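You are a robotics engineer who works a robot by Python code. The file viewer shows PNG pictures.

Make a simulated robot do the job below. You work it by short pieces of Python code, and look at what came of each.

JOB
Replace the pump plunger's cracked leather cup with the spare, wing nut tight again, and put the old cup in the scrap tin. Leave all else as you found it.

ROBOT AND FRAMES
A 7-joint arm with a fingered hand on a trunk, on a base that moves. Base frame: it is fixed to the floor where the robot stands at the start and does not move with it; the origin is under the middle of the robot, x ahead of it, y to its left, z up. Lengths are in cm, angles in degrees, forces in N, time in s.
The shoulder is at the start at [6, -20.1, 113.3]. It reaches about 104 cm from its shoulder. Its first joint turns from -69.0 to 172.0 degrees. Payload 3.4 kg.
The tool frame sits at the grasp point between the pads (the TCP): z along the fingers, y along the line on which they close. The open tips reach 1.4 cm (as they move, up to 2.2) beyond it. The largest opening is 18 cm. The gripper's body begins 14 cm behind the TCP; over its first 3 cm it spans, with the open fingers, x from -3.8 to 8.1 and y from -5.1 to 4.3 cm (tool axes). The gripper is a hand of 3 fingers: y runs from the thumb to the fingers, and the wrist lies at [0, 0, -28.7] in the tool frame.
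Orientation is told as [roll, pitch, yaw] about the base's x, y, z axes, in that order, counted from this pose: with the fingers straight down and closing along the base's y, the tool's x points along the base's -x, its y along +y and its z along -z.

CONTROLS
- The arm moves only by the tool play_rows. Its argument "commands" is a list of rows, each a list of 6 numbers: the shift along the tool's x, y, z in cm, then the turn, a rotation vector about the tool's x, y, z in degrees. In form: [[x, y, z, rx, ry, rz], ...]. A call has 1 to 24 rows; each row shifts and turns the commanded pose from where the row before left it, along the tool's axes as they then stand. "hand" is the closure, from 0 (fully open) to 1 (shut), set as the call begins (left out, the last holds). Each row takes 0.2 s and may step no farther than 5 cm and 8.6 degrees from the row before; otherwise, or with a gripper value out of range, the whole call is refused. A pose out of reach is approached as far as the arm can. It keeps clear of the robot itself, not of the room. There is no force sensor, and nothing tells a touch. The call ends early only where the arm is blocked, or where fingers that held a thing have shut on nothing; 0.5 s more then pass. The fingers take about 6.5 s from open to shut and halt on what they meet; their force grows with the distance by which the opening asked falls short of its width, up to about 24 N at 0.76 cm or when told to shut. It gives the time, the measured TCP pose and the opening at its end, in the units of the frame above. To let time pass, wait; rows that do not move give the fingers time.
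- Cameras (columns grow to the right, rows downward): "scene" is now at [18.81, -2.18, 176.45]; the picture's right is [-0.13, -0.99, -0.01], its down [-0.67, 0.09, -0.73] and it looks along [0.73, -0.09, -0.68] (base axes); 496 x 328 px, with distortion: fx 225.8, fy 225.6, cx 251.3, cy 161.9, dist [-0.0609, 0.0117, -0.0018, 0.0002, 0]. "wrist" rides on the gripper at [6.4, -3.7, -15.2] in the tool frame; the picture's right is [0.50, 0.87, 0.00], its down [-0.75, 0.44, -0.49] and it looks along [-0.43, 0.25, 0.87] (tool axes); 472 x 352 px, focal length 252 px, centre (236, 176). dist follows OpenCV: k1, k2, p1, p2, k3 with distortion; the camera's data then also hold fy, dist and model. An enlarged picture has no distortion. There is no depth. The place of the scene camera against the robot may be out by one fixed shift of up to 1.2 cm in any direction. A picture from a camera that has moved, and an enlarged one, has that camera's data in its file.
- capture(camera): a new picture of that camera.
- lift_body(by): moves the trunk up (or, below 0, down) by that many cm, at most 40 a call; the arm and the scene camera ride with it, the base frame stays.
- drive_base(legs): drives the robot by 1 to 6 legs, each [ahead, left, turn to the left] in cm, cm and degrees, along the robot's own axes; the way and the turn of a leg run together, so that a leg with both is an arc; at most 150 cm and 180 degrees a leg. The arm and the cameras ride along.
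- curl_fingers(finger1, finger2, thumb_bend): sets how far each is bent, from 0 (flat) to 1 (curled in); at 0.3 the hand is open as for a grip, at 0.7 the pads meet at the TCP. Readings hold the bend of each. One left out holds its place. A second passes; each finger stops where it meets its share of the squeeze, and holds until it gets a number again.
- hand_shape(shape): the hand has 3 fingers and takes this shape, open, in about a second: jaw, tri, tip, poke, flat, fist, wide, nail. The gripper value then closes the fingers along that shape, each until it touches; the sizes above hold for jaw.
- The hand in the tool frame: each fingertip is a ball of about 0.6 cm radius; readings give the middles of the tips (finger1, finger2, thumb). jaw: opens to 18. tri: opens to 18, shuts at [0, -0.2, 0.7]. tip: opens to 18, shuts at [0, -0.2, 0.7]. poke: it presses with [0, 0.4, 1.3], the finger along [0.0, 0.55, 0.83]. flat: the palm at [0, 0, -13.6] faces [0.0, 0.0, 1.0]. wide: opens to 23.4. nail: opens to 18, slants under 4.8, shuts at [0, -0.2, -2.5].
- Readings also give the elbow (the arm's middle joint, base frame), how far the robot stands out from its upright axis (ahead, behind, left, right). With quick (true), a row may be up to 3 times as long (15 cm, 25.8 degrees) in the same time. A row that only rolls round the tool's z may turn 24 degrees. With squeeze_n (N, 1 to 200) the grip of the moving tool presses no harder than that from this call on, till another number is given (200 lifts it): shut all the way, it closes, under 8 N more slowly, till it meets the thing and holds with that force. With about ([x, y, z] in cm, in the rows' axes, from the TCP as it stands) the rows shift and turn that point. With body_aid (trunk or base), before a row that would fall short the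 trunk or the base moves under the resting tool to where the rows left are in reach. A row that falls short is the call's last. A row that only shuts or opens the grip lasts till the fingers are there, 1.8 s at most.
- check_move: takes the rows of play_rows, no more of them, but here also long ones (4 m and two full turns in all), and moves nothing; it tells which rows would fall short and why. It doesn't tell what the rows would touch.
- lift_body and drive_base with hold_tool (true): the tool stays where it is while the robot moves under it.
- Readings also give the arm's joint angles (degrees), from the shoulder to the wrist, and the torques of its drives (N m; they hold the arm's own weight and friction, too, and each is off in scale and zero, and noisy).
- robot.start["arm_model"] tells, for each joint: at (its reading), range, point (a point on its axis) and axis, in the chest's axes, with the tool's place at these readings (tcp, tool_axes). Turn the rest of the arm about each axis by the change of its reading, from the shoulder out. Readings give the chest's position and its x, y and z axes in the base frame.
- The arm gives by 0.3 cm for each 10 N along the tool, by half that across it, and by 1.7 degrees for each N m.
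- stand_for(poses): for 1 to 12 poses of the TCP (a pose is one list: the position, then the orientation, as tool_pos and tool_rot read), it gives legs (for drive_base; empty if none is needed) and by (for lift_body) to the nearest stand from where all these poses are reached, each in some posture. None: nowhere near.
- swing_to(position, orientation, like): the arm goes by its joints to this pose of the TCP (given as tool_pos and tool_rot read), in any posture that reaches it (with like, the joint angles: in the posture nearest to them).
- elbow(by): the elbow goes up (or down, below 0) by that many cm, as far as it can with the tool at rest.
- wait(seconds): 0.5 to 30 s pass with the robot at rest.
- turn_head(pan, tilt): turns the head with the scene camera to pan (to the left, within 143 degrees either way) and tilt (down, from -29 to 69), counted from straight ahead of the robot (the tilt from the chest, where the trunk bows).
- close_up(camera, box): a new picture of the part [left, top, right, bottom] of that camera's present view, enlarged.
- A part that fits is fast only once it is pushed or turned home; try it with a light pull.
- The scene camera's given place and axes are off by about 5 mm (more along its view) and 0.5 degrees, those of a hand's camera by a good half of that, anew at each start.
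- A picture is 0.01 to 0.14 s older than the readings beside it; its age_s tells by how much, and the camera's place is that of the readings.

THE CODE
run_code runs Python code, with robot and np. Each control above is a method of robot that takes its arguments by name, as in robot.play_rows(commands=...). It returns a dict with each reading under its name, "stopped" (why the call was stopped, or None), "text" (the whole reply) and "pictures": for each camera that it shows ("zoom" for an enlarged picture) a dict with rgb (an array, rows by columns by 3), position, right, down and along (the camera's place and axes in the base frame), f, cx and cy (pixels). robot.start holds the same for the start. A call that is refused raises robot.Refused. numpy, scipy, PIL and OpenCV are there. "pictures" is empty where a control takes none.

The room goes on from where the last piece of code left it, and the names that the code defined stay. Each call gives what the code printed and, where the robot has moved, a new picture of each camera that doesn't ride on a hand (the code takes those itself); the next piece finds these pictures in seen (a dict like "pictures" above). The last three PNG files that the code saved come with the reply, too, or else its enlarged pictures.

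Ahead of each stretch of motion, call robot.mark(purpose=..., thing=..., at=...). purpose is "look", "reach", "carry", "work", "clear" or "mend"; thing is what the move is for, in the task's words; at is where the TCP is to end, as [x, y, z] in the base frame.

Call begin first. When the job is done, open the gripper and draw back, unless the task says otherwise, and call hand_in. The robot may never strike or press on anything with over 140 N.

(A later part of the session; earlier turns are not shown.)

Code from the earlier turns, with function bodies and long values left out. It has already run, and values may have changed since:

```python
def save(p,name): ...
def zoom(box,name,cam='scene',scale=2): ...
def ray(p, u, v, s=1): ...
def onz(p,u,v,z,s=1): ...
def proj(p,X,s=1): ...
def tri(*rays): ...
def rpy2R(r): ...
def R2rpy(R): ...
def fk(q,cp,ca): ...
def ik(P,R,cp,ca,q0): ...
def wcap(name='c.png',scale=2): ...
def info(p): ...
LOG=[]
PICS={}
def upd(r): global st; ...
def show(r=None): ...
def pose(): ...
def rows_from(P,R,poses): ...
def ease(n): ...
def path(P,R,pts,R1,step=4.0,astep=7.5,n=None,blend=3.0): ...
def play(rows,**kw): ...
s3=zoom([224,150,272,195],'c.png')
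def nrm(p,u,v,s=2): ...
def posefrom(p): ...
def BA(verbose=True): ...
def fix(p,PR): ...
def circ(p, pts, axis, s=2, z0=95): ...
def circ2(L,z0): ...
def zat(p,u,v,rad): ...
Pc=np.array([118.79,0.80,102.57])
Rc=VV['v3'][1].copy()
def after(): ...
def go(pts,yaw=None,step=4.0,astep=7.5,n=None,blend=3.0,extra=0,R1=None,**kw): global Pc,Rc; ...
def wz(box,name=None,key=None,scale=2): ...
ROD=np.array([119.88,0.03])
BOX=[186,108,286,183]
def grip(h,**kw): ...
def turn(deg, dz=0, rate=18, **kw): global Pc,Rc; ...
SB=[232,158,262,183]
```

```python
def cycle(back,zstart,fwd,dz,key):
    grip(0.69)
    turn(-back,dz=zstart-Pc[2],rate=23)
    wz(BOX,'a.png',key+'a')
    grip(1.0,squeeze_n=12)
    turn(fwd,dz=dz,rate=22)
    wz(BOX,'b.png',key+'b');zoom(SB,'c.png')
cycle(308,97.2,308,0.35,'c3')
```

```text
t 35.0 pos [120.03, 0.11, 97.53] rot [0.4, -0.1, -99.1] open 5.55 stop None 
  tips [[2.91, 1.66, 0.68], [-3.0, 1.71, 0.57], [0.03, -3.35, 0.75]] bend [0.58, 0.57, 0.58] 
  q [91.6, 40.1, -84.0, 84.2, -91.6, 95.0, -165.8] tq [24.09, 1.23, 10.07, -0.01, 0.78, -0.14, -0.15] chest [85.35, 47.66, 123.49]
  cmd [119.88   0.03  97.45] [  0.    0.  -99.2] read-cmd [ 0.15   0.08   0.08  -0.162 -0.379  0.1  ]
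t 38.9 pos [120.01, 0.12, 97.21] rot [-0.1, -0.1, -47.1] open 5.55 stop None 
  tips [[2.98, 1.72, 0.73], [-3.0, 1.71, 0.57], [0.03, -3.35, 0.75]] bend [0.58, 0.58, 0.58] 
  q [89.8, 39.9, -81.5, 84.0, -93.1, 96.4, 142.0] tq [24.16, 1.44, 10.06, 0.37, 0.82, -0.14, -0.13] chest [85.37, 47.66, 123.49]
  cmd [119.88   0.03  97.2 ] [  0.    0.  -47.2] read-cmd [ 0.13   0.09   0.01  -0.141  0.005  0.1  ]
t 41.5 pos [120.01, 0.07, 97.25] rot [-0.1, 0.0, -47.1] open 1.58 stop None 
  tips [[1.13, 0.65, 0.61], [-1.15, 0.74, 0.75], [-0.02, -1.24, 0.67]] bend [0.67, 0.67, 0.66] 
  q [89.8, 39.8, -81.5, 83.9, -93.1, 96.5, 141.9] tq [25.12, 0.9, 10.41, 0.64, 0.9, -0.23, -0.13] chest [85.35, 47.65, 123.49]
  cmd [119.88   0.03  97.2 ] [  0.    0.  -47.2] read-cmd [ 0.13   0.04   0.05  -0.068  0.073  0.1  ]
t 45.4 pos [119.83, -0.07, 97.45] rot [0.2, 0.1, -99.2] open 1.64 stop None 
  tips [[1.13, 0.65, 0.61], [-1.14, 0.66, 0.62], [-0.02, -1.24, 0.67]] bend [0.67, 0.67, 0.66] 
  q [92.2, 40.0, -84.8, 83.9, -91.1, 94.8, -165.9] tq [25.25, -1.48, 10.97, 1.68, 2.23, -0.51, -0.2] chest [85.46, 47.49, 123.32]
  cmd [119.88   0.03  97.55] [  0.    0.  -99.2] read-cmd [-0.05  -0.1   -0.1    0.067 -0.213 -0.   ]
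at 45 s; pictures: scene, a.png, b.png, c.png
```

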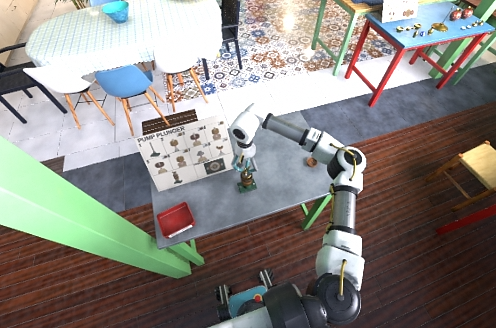

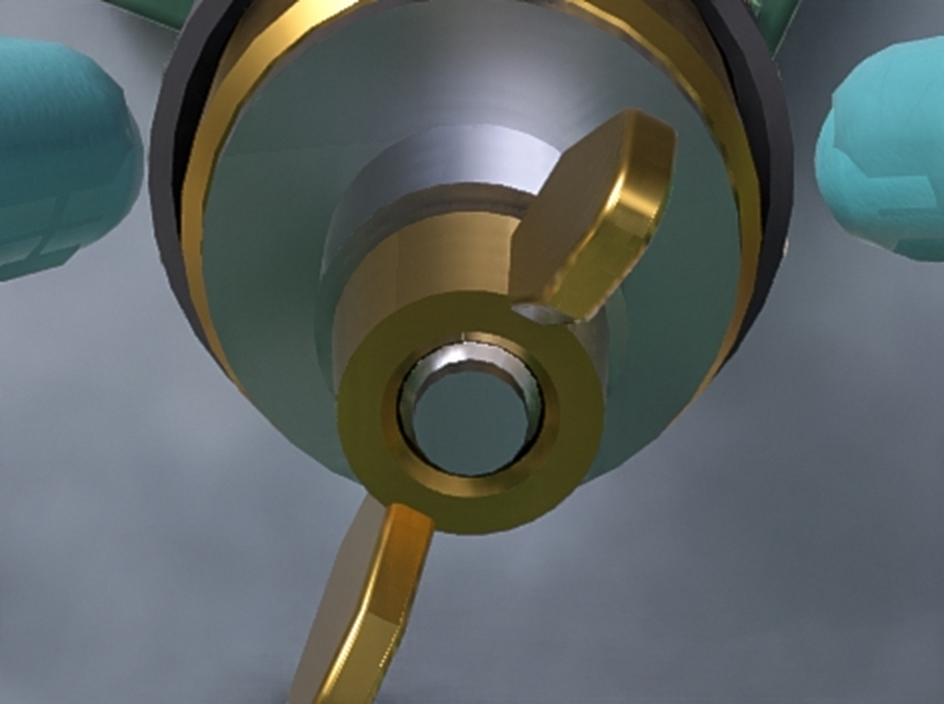

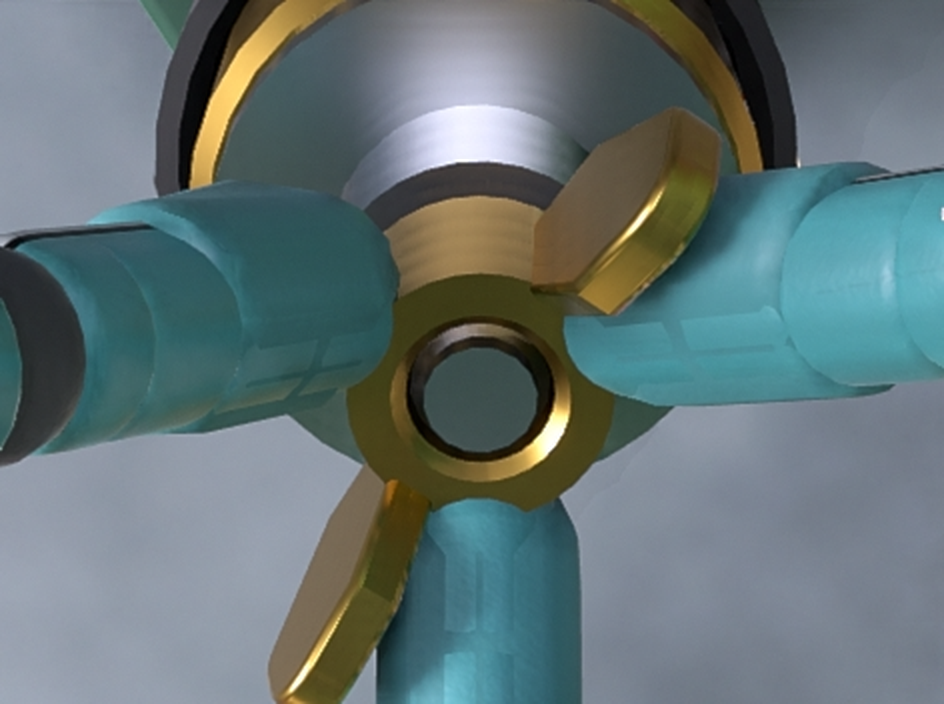

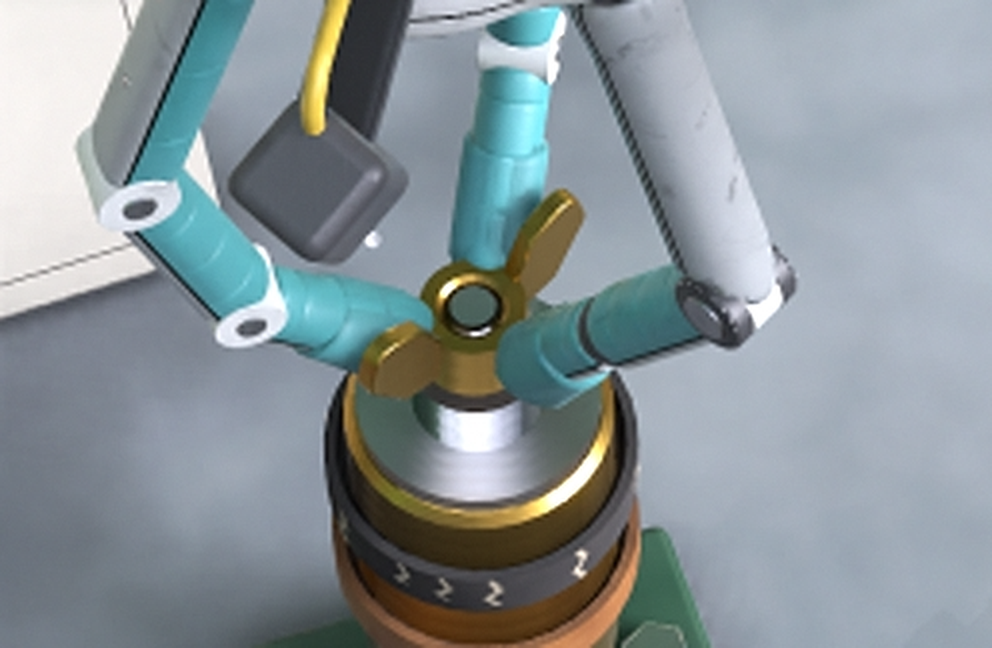

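```python
cycle(307,97.2,307,0.35,'c4')
```

```text
t 46.8 pos [120.04, 0.05, 97.54] rot [0.2, 0.2, -99.2] open 5.6 stop None 
  tips [[2.96, 1.74, 0.67], [-3.03, 1.7, 0.69], [0.04, -3.42, 0.65]] bend [0.58, 0.58, 0.58] 
  q [92.1, 40.1, -84.8, 83.9, -91.0, 94.8, -166.0] tq [24.38, 1.61, 10.17, -0.02, 0.83, -0.11, -0.13] chest [85.41, 47.61, 123.37]
  cmd [119.88   0.03  97.55] [  0.    0.  -99.2] read-cmd [ 0.16   0.02  -0.01   0.165 -0.229 -0.   ]
t 50.8 pos [119.95, 0.06, 97.24] rot [0.0, -0.3, -46.1] open 5.6 stop None 
  tips [[2.96, 1.74, 0.67], [-3.03, 1.7, 0.69], [0.04, -3.42, 0.65]] bend [0.58, 0.58, 0.58] 
  q [90.4, 39.9, -82.5, 84.0, -92.7, 95.9, 141.2] tq [24.07, 1.38, 10.24, 0.1, 0.84, -0.13, -0.06] chest [85.43, 47.68, 123.44]
  cmd [119.88   0.03  97.2 ] [  0.    0.  -46.2] read-cmd [ 0.07   0.03   0.04  -0.216 -0.208  0.1  ]
t 53.6 pos [119.93, 0.1, 97.23] rot [-0.1, -0.2, -46.1] open 1.62 stop None 
  tips [[1.13, 0.54, 0.72], [-1.18, 0.7, 0.68], [-0.06, -1.42, 0.75]] bend [0.67, 0.67, 0.66] 
  q [90.3, 39.9, -82.4, 84.1, -92.7, 95.9, 141.1] tq [24.88, 1.65, 10.26, -0.13, 0.64, -0.04, -0.06] chest [85.42, 47.7, 123.44]
  cmd [119.88   0.03  97.2 ] [  0.    0.  -46.2] read-cmd [ 0.05   0.07   0.03  -0.214 -0.066  0.1  ]
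t 57.5 pos [120.07, 0.15, 97.38] rot [0.2, 0.1, -99.2] open 1.59 stop None 
  tips [[1.13, 0.54, 0.72], [-1.12, 0.71, 0.67], [-0.05, -1.37, 0.56]] bend [0.68, 0.67, 0.66] 
  q [91.4, 39.9, -83.8, 83.8, -91.6, 95.3, -166.0] tq [25.27, 1.27, 10.27, -0.34, 1.04, 0.73, -0.15] chest [85.44, 47.63, 123.35]
  cmd [119.88   0.03  97.55] [  0.    0.  -99.2] read-cmd [ 0.19   0.12  -0.17   0.067 -0.213 -0.   ]
at 58 s; pictures: scene, a.png, b.png, c.png
```

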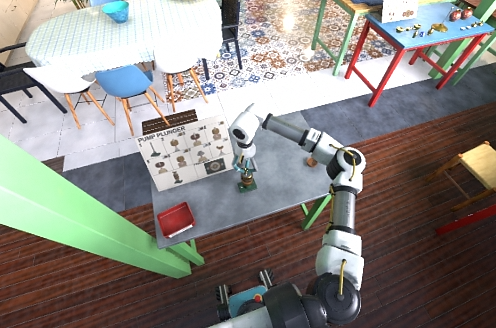

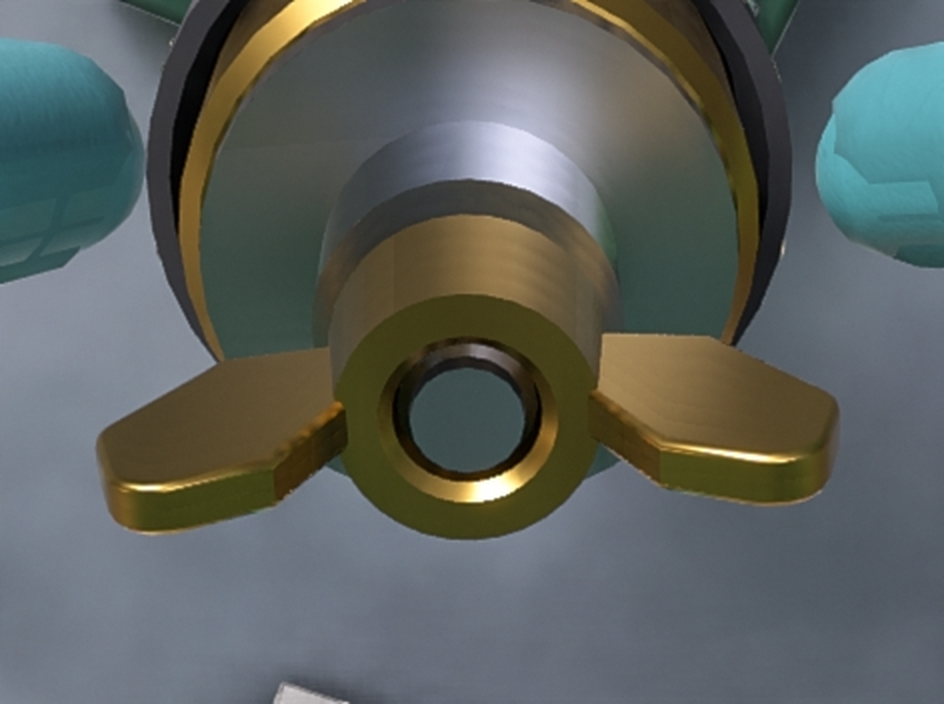

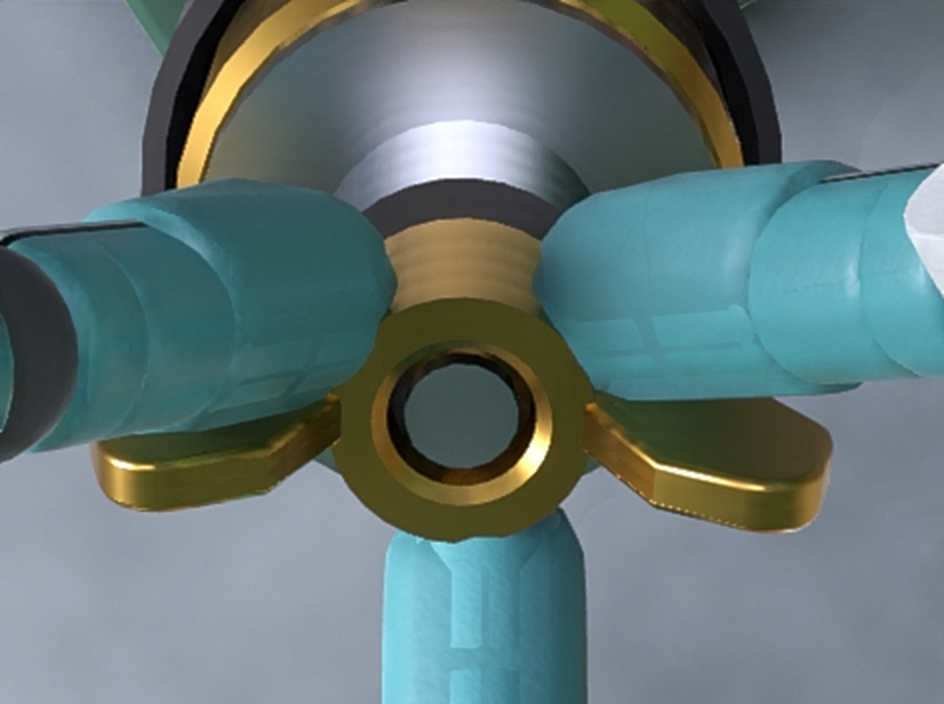

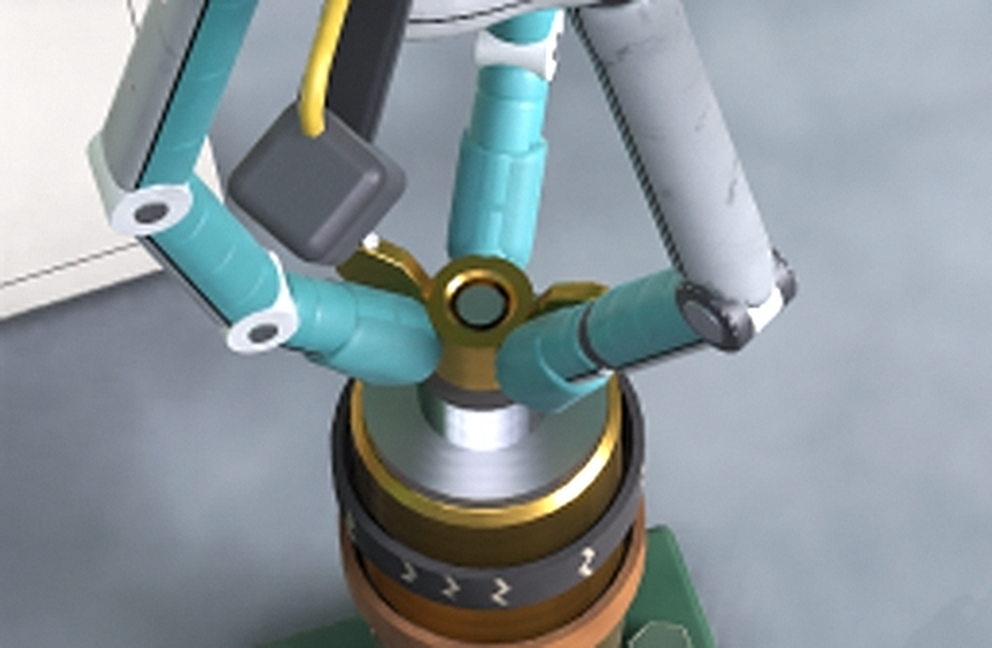

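```python
cycle(303,97.33,303,0.4,'c5')
```

```text
t 58.9 pos [120.0, 0.03, 97.43] rot [0.1, 0.1, -99.3] open 5.48 stop None 
  tips [[2.95, 1.72, 0.71], [-2.89, 1.68, 0.81], [-0.03, -3.45, 0.66]] bend [0.58, 0.58, 0.57] 
  q [91.4, 39.9, -83.8, 83.7, -91.6, 95.4, -165.9] tq [24.46, 0.22, 9.9, 0.01, 0.82, -0.13, -0.13] chest [85.43, 47.74, 123.32]
  cmd [119.88   0.03  97.55] [  0.    0.  -99.2] read-cmd [ 0.12   0.    -0.12   0.083 -0.115 -0.1  ]
t 62.9 pos [120.01, 0.02, 97.26] rot [0.3, -0.1, -41.9] open 5.58 stop None 
  tips [[2.95, 1.72, 0.71], [-3.05, 1.71, 0.79], [-0.03, -3.45, 0.66]] bend [0.58, 0.58, 0.57] 
  q [90.3, 40.0, -82.4, 83.9, -92.5, 95.9, 136.8] tq [24.24, 1.02, 9.93, -0.35, 0.79, -0.16, -0.14] chest [85.44, 47.73, 123.29]
  cmd [119.88   0.03  97.33] [  0.    0.  -42.2] read-cmd [ 0.13  -0.01  -0.07   0.156 -0.275  0.3  ]
t 64.8 pos [119.98, -0.0, 97.11] rot [0.2, -0.2, -41.9] open 1.58 stop None 
  tips [[1.16, 0.61, 0.63], [-1.15, 0.61, 0.66], [-0.02, -1.34, 0.73]] bend [0.67, 0.67, 0.67] 
  q [90.3, 40.0, -82.4, 83.8, -92.5, 95.9, 136.7] tq [23.94, 0.24, 10.19, 0.65, 1.18, -0.09, -0.05] chest [85.44, 47.69, 123.28]
  cmd [119.88   0.03  97.33] [  0.    0.  -42.2] read-cmd [ 0.1   -0.03  -0.22   0.015 -0.282  0.3  ]
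t 68.8 pos [120.0, 0.04, 97.64] rot [0.1, 0.3, -99.0] open 1.61 stop None 
  tips [[1.18, 0.83, 0.67], [-1.15, 0.61, 0.66], [-0.03, -1.22, 0.7]] bend [0.67, 0.67, 0.67] 
  q [91.6, 40.0, -83.7, 83.8, -91.3, 95.5, -166.2] tq [24.15, 0.69, 10.06, 0.47, 1.03, -0.23, -0.06] chest [85.46, 47.67, 123.37]
  cmd [119.88   0.03  97.73] [  0.    0.  -99.2] read-cmd [ 0.12   0.01  -0.09   0.28  -0.146  0.2  ]
at 69 s; pictures: scene, a.png, b.png, c.png
```

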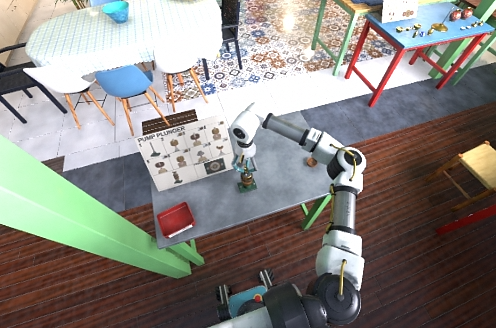

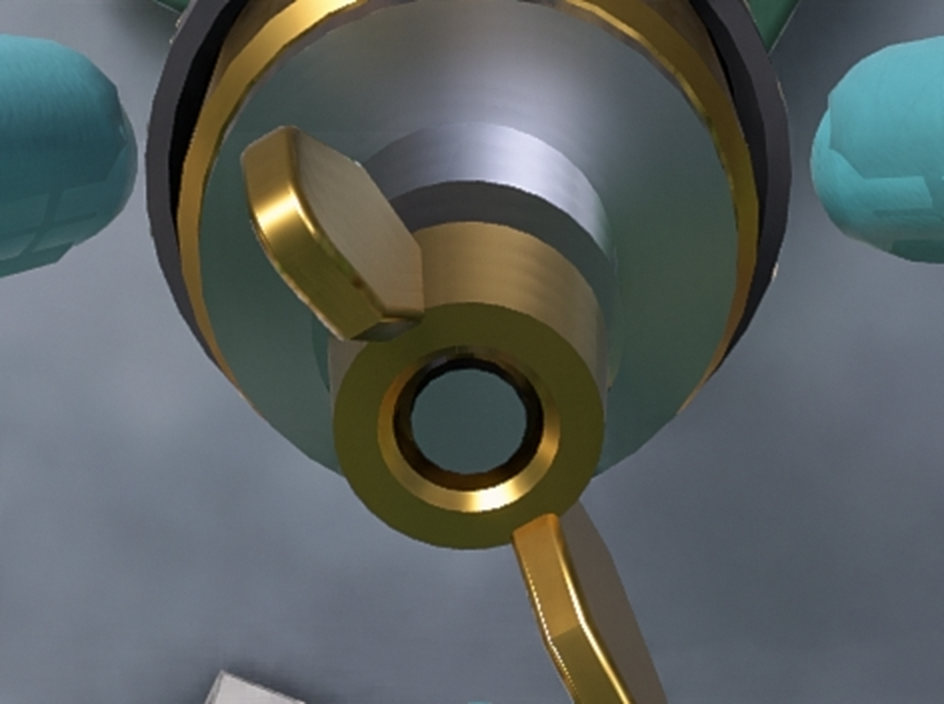

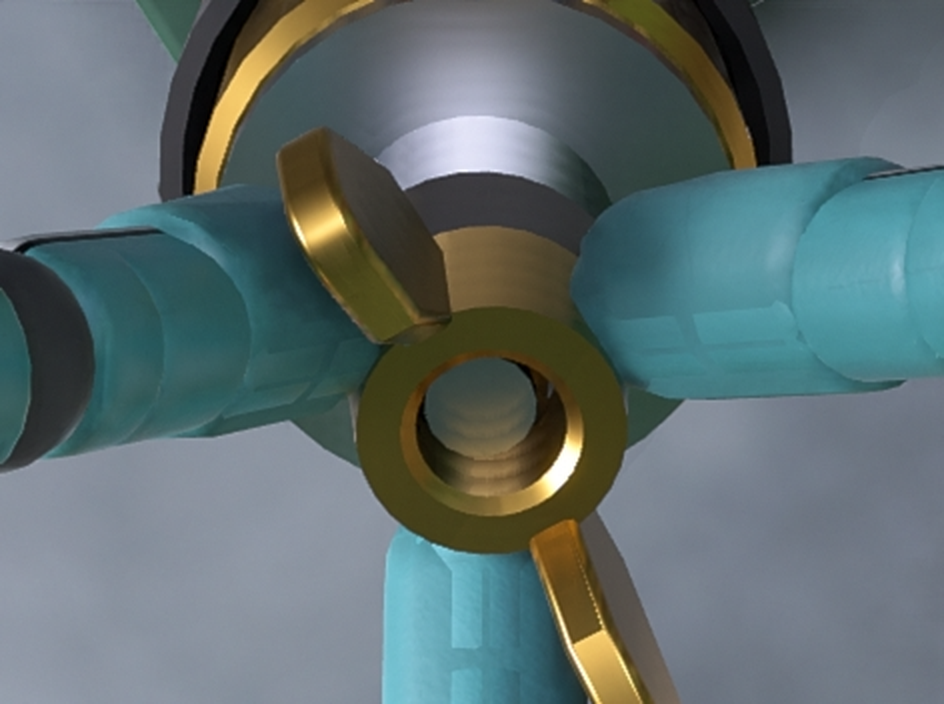

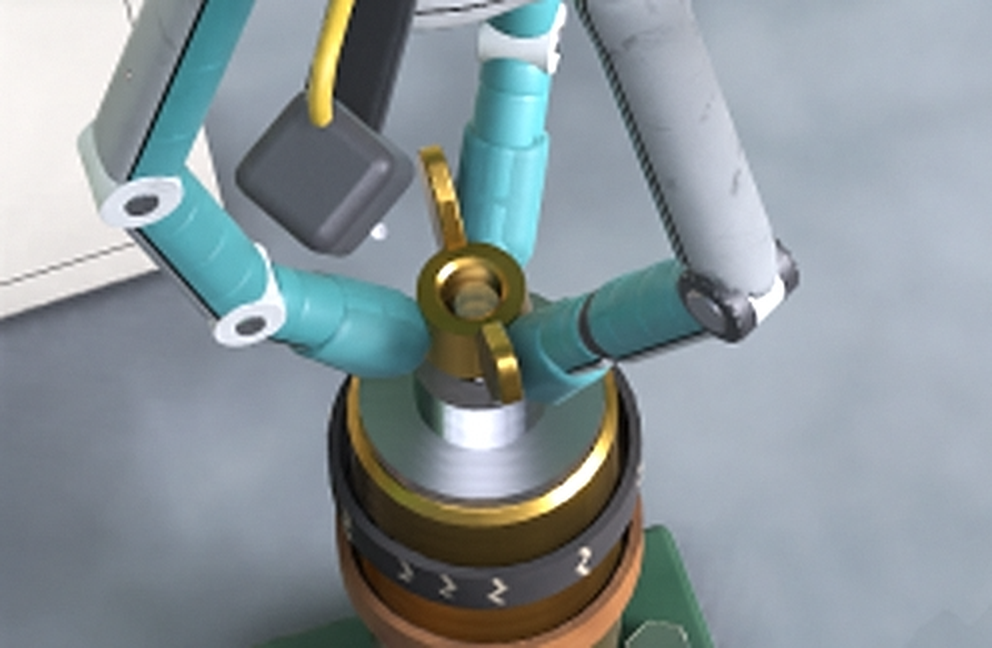

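```python
N=np.array([0.779,-0.627]);Lf=np.array([0.627,0.779])
def T2(n,l): return N*n+Lf*l
SA,SBp,SC=T2(84.5,62),T2(92,55),T2(101.5,60.5)
c=onz(s3,318,257,80.3,2)-onz(s3,470,287,97.12,2)+[*ROD,97.12];print('card corner',c,c[:2]@N,c[:2]@Lf,SA,SBp,SC)
p=PICS['c5b'];q=fix(p,(p['Pc']+[0.05,0,-0.07],p['Rc']))
X=onz(q,481,406,97.12,2);ax=X[:2];print(X,'neck top',zat(q,483,172,1.18),'base',zat(q,483,115,1.18))
robot.mark(purpose='carry',thing='wing nut',at=[*SA.round(1).tolist(),81.8])
go([[*ROD,100.3]],step=0.7)
wz([186,90,286,183],'a.png','n7');zoom(SB,'b.png')
```

```text
card corner [130.989  -5.767  80.3  ] 105.65652932279946 77.63774457898042 [104.7    -4.683] [106.153 -14.839] [117.002 -16.511]
[120.001  -0.034  97.12 ] neck top 95.40748874440936 base 93.9597943889484
t 70.6 pos [119.99, 0.03, 100.33] rot [0.1, 0.3, -99.1] open 1.66 stop None 
  tips [[1.18, 0.83, 0.67], [-1.08, 0.69, 0.57], [-0.03, -1.22, 0.7]] bend [0.67, 0.67, 0.67] 
  q [93.6, 39.7, -82.8, 83.1, -90.1, 97.9, -166.3] tq [24.41, -0.03, 9.88, 0.27, 0.87, -0.24, -0.07] chest [85.48, 47.69, 123.37]
  cmd [119.88   0.03 100.3 ] [  0.    0.  -99.2] read-cmd [ 0.11   0.     0.03   0.28  -0.146  0.1  ]
at 71 s; pictures: scene, a.png, b.png
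```

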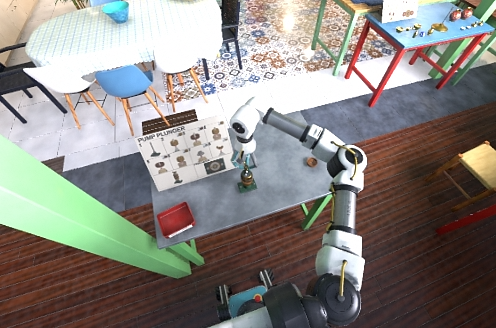

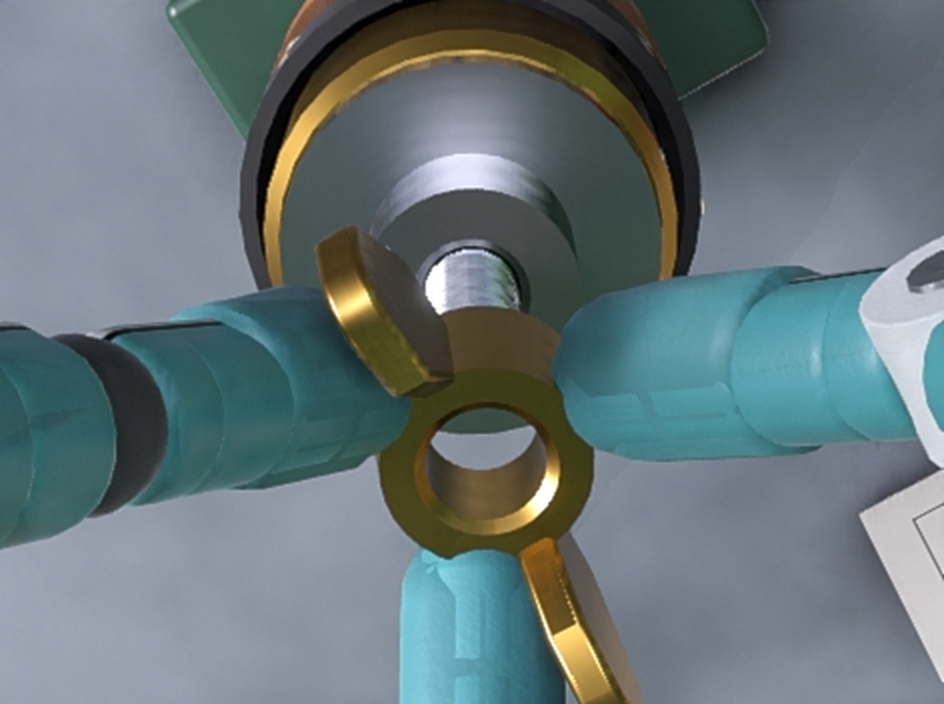

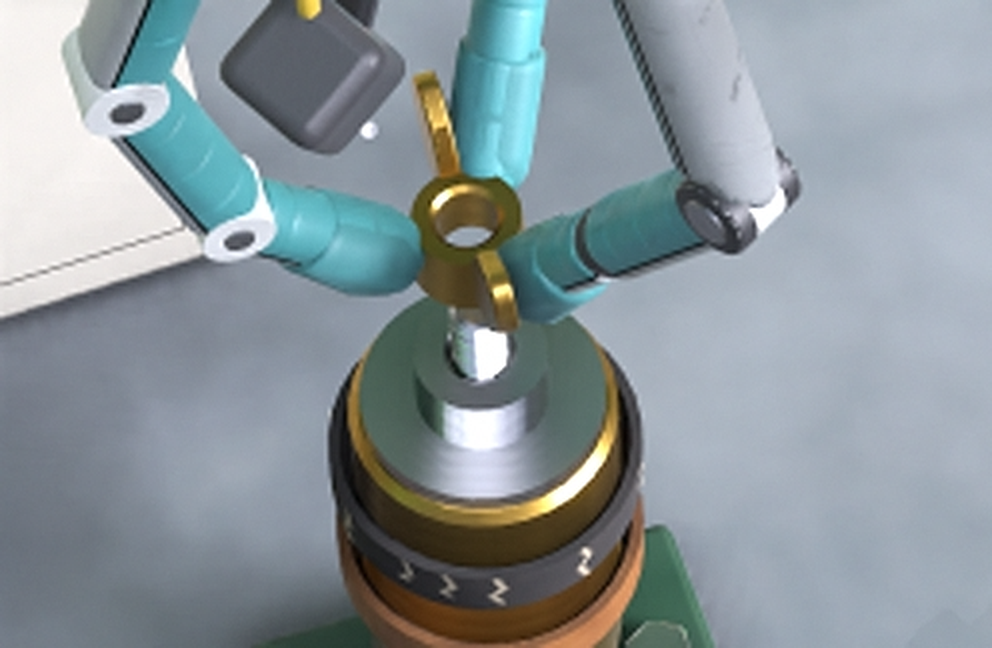

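```python
YW=158
go([[*SA,100.3],[*SA,82.3]],yaw=YW,step=3.0,blend=7)
wz([136,40,336,190],'a.png','n8');w=wcap('b.png');w['P'],w['R']=pose();w['Pc'],w['Rc']=Pc.copy(),Rc.copy();PICS['n8w']=w
def sz(X,name,half=15):
    import cv2
    p=robot.capture(camera='scene')['pictures']['scene'];c=proj(p,X)+[1.5,1.5]
    return zoom([int(c[0]-half),int(c[1]-half*.8),int(c[0]+half),int(c[1]+half*.8)],name)
sn=sz(Pc,'c.png')
```

```text
t 74.4 pos [104.95, -4.66, 82.26] rot [-0.2, 0.1, 158.3] open 1.42 stop None 
  tips [[1.18, 0.6, 0.68], [-1.19, 0.67, 0.73], [-0.03, -1.22, 0.7]] bend [0.67, 0.67, 0.67] 
  q [78.1, 61.7, -88.8, 98.4, -98.7, 79.6, -69.8] tq [18.47, 4.24, 9.81, 1.21, 0.72, -0.17, -0.05] chest [85.37, 47.6, 123.38]
  cmd [104.7    -4.683  82.3  ] [  0.   0. 158.] read-cmd [ 0.251  0.023 -0.04   0.148 -0.167  0.3  ]
at 74 s; pictures: scene, a.png, b.png, c.png
```

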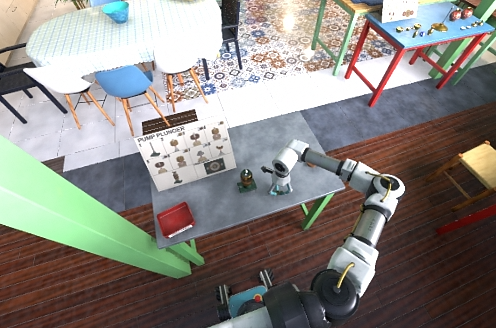

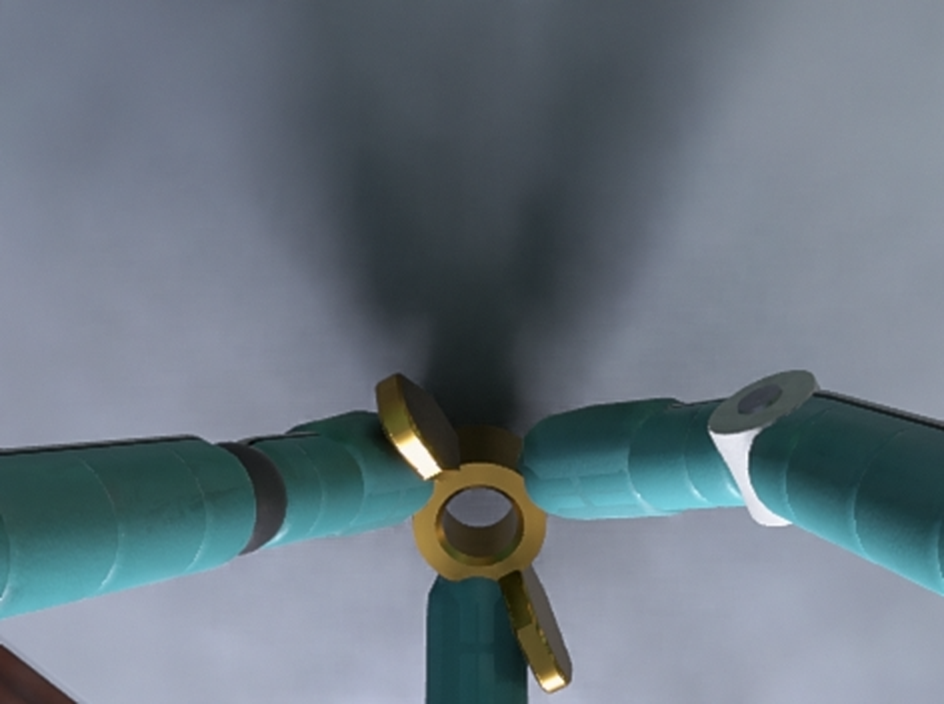

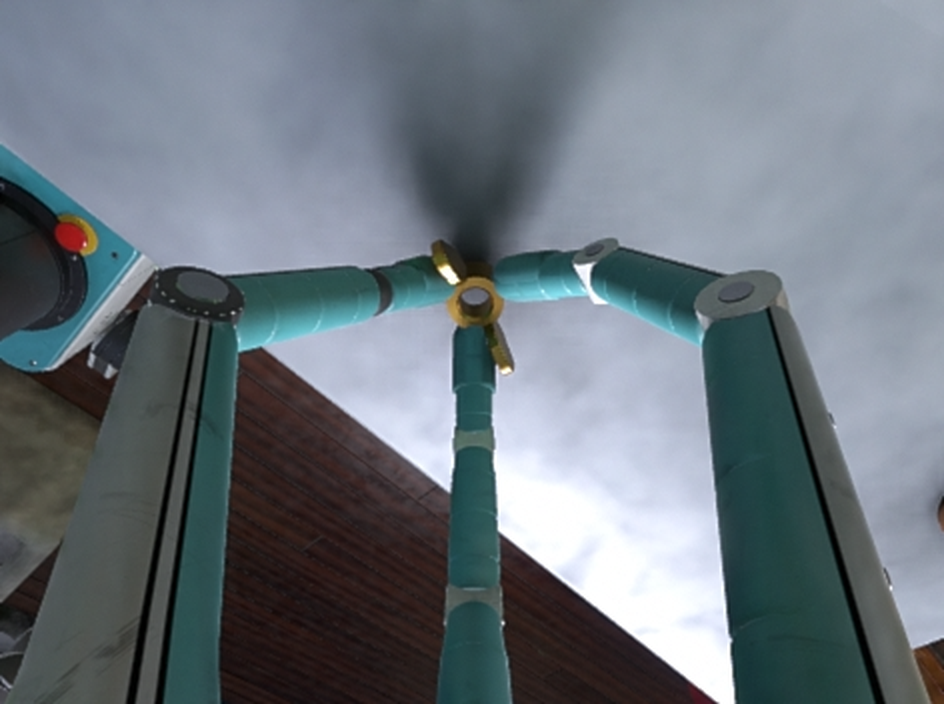

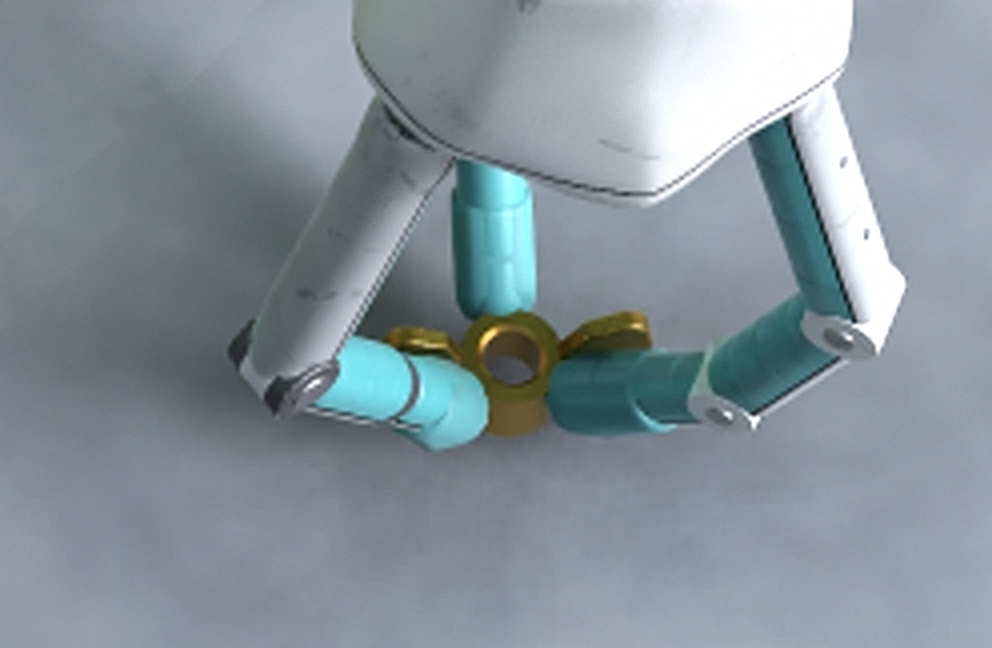

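```python
def jac():
    q=np.array(st['joint angles']);cp=np.array(st['chest position']);ca=st['chest axes'];p0=fk(q,cp,ca)[0]
    return np.array([(fk(q+np.eye(7)[i]*.01,cp,ca)[0]-p0)/100/np.radians(.01) for i in range(7)])
def force(t0):
    return -np.linalg.lstsq(jac()/np.array([.4,.4,.3,.2,.07,.07,.05])[:,None],(np.array(st['joint torques'])-t0)/np.array([.4,.4,.3,.2,.07,.07,.05]),rcond=None)[0]
t0=np.array(st['joint torques'])
go([[*SA,81.75]],n=3);print(force(t0))
wz(BOX,'a.png','n9')
```

```text
t 75.6 pos [104.84, -4.6, 81.57] rot [-0.2, 0.2, 158.4] open 1.59 stop None 
  tips [[1.18, 0.6, 0.68], [-1.21, 0.69, 0.58], [-0.03, -1.22, 0.7]] bend [0.67, 0.67, 0.67] 
  q [77.5, 61.6, -89.0, 98.1, -99.0, 78.9, -69.9] tq [18.26, 3.65, 9.85, 0.41, 0.81, -0.16, -0.13] chest [85.36, 47.6, 123.38]
  cmd [104.7    -4.683  81.75 ] [  0.   0. 158.] read-cmd [ 0.141  0.083 -0.18   0.111 -0.26   0.4  ]
[-0.039  0.039  0.141]
at 76 s; pictures: scene, a.png
```

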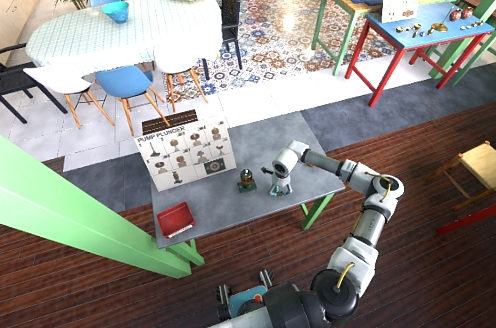

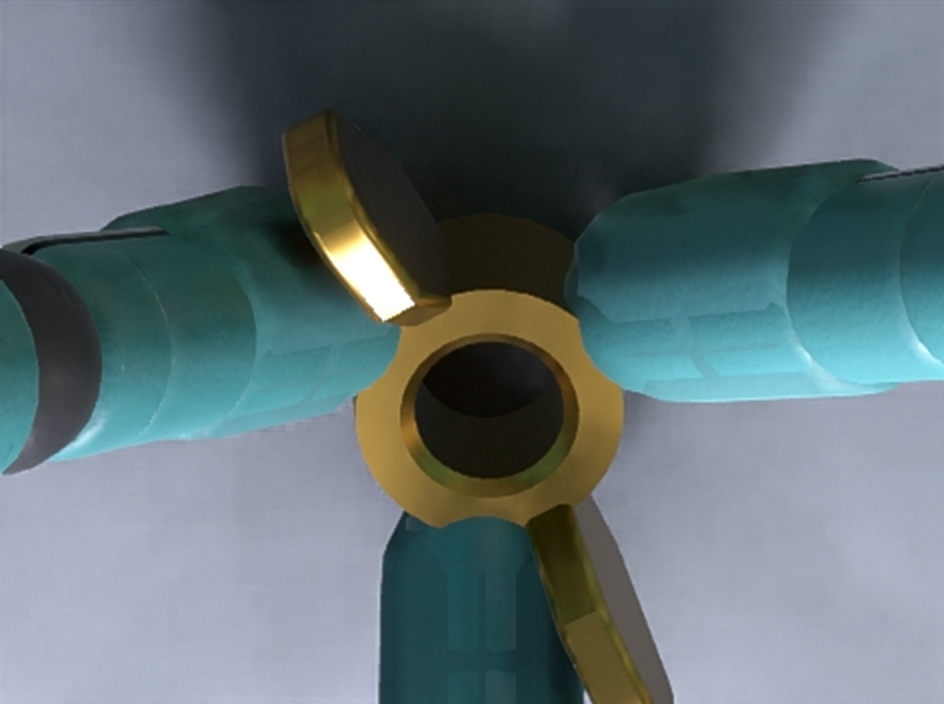

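```python
t0=np.array(st['joint torques'])
go([[*SA,81.45]],n=2);print(force(t0))
wz(BOX,'a.png','n10');sn2=sz(Pc+[0,0,.85],'b.png')
```

```text
t 76.6 pos [104.89, -4.72, 81.5] rot [-0.1, 0.2, 158.4] open 1.6 stop None 
  tips [[1.18, 0.6, 0.68], [-1.21, 0.69, 0.58], [-0.03, -1.22, 0.7]] bend [0.67, 0.67, 0.67] 
  q [77.4, 61.5, -89.0, 97.9, -99.1, 78.8, -69.9] tq [17.48, 3.11, 8.97, 0.51, 0.47, -0.34, -0.15] chest [85.36, 47.67, 123.42]
  cmd [104.7    -4.683  81.45 ] [  0.   0. 158.] read-cmd [ 0.191 -0.037  0.05   0.019 -0.223  0.4  ]
[-0.687  0.324  2.947]
at 77 s; pictures: scene, a.png, b.png
```

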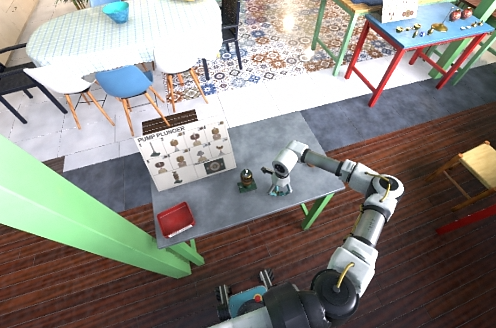

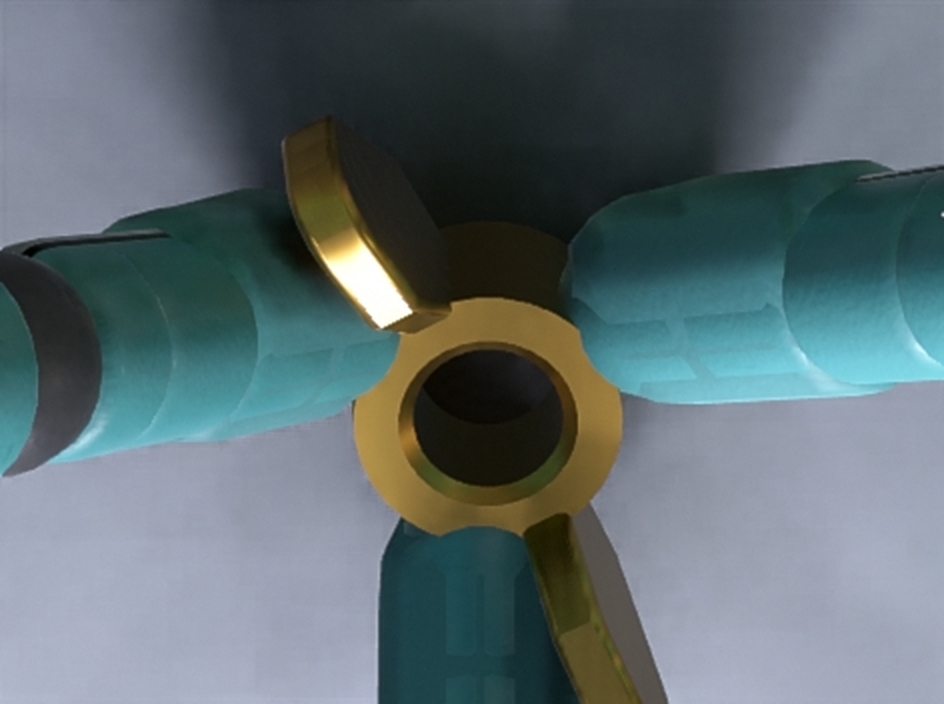

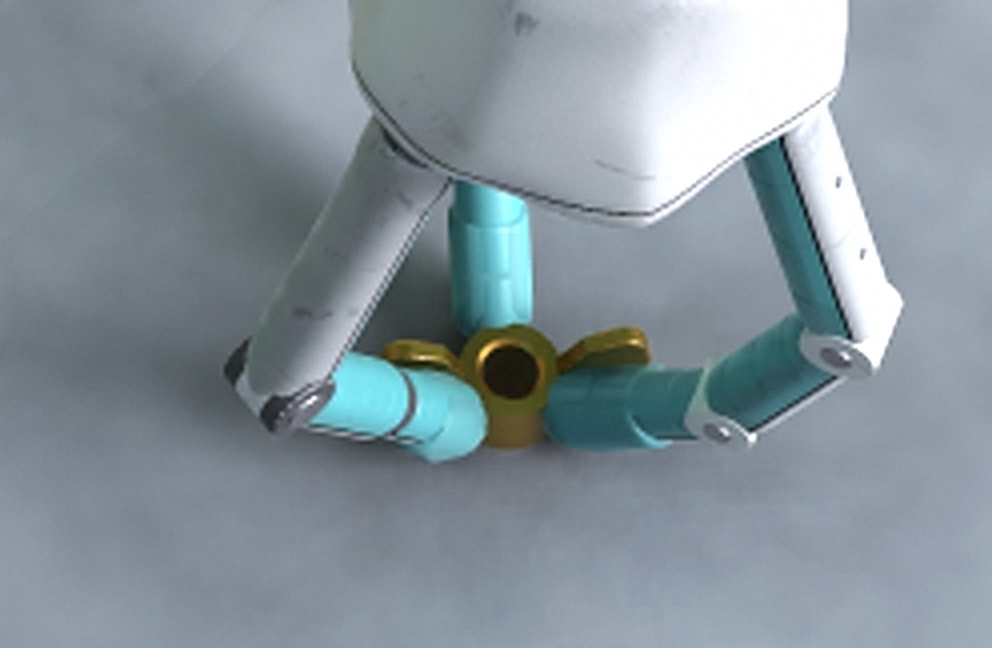

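```python
robot.mark(purpose='clear',thing='wing nut',at=[*SA.round(1).tolist(),81.5])
grip(0.77)
wz(BOX,'a.png','n11')
robot.mark(purpose='reach',thing='steel collar of the plunger',at=[119.9,0,95.5])
go([[*SA,101],[*ROD,101],[*ROD,99.3]],step=3.3,blend=6)
wz([186,90,286,165],'b.png','k0');zoom(SB,'c.png')
```

```text
t 78.3 pos [104.91, -4.69, 81.43] rot [-0.1, 0.2, 158.4] open 4.63 stop None 
  tips [[2.57, 1.49, 0.74], [-2.96, 1.7, 0.79], [-0.02, -2.58, 0.64]] bend [0.6, 0.58, 0.61] 
  q [77.4, 61.4, -89.0, 97.9, -99.2, 78.7, -69.9] tq [17.85, 3.96, 8.64, 1.33, 0.69, -0.12, -0.07] chest [85.38, 47.65, 123.42]
  cmd [104.7    -4.683  81.45 ] [  0.   0. 158.] read-cmd [ 0.21  -0.007 -0.02   0.019 -0.223  0.4  ]
t 81.5 pos [120.15, 0.17, 99.36] rot [-0.2, 0.1, 158.4] open 4.13 stop None 
  tips [[2.35, 1.45, 0.79], [-2.31, 1.33, 0.69], [-0.02, -2.58, 0.64]] bend [0.61, 0.61, 0.61] 
  q [92.8, 39.6, -83.1, 83.3, -90.7, 97.0, -63.6] tq [24.05, 0.79, 10.16, -0.15, 0.68, -0.2, -0.07] chest [85.45, 47.7, 123.46]
  cmd [119.88   0.03  99.3 ] [  0.   0. 158.] read-cmd [ 0.27   0.14   0.06   0.149 -0.167  0.4  ]
at 82 s; pictures: scene, a.png, b.png, c.png
```

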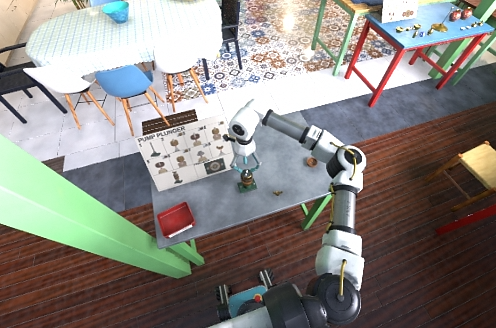

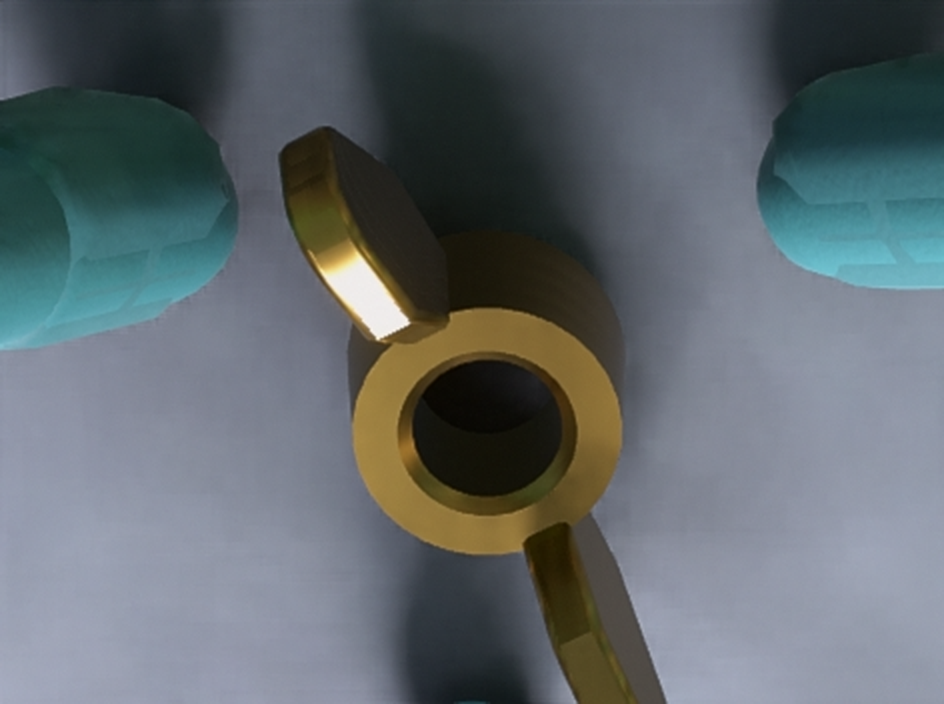

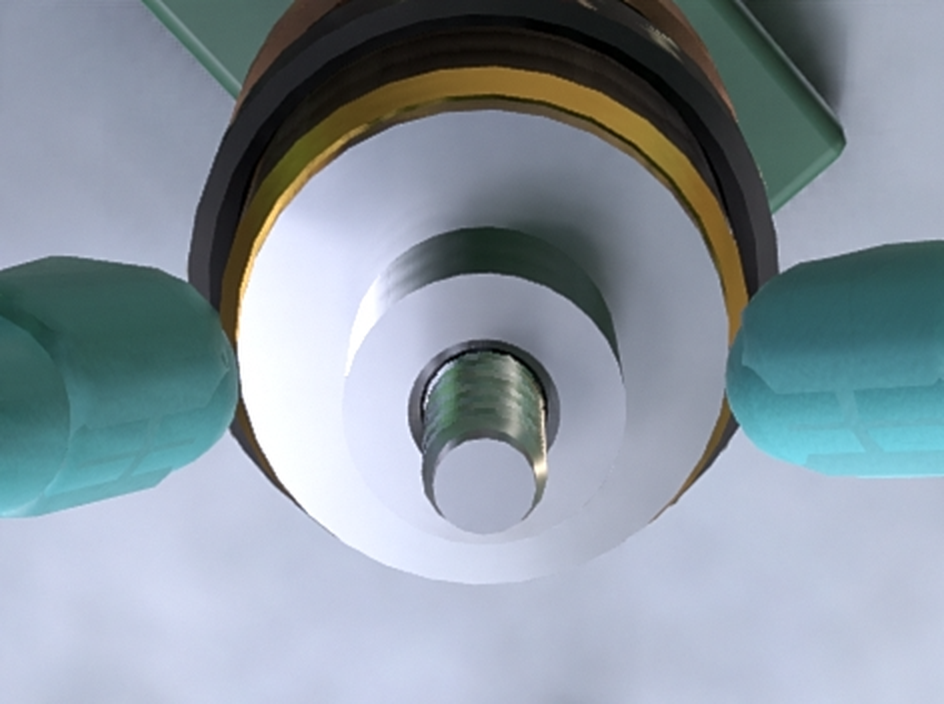

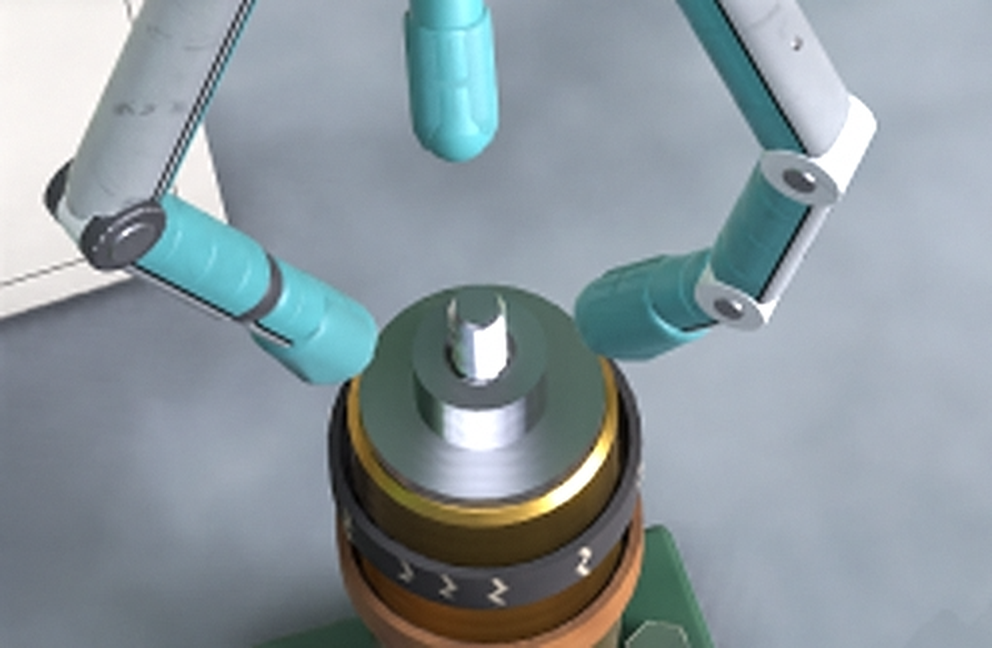

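```python
def cf(p): return fix(p,(p['Pc'],p['Rc']))
for k,u,v in [('n0',467,450),('n4',473,441),('c3a',470,423),('c4a',467,420),('c5a',469,420),('c5b',481,406),('k0',484,486)]:
    p=PICS[k];X=onz(cf(p),u,v,97.15,2);X2=onz(fix(p,posefrom(p)),u,v,97.12,2);print(k,X,X2,posefrom(p)[0]-p['Pc'])
p=PICS['n11'];print('nut',onz(cf(p),487,432,81.35,2),np.linalg.norm(onz(cf(p),353,432,81.35,2)-onz(cf(p),622,432,81.35,2)))
p=PICS['k0'];q=cf(p)
print('neck top',onz(q,484,408,95.42,2),'flange',onz(q,484,109,94.06,2)/2+onz(q,484,584,94.06,2)/2,'rod dia',np.linalg.norm(onz(q,421,470,97,2)-onz(q,548,470,97,2)),'chamfer',np.linalg.norm(onz(q,408,410,95.42,2)-onz(q,560,410,95.42,2)))
```

```text
n0 [119.896  -0.056  97.15 ] [119.914   0.07   97.12 ] [ 0.024  0.123 -0.047]
n4 [119.939  -0.007  97.15 ] [119.904   0.019  97.12 ] [ 0.002  0.013 -0.114]
c3a [119.868  -0.004  97.15 ] [119.992   0.046  97.12 ] [0.072 0.066 0.09 ]
c4a [119.84   -0.018  97.15 ] [119.875   0.103  97.12 ] [0.001 0.131 0.046]
c5a [119.904  -0.019  97.15 ] [119.902   0.001  97.12 ] [ 0.024  0.014 -0.089]
c5b [119.958  -0.05   97.15 ] [120.021   0.052  97.12 ] [ 0.076  0.063 -0.118]
k0 [119.849  -0.049  97.15 ] [120.107   0.037  97.12 ] [0.284 0.086 0.054]
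nut [104.622  -4.78   81.35 ] 1.9002003248226782
neck top [119.863  -0.056  95.42 ] flange [119.835  -0.067  94.06 ] rod dia 0.9966407816396238 chamfer 1.2836788098447034
at 82 s; pictures: none, as the robot has not moved
```

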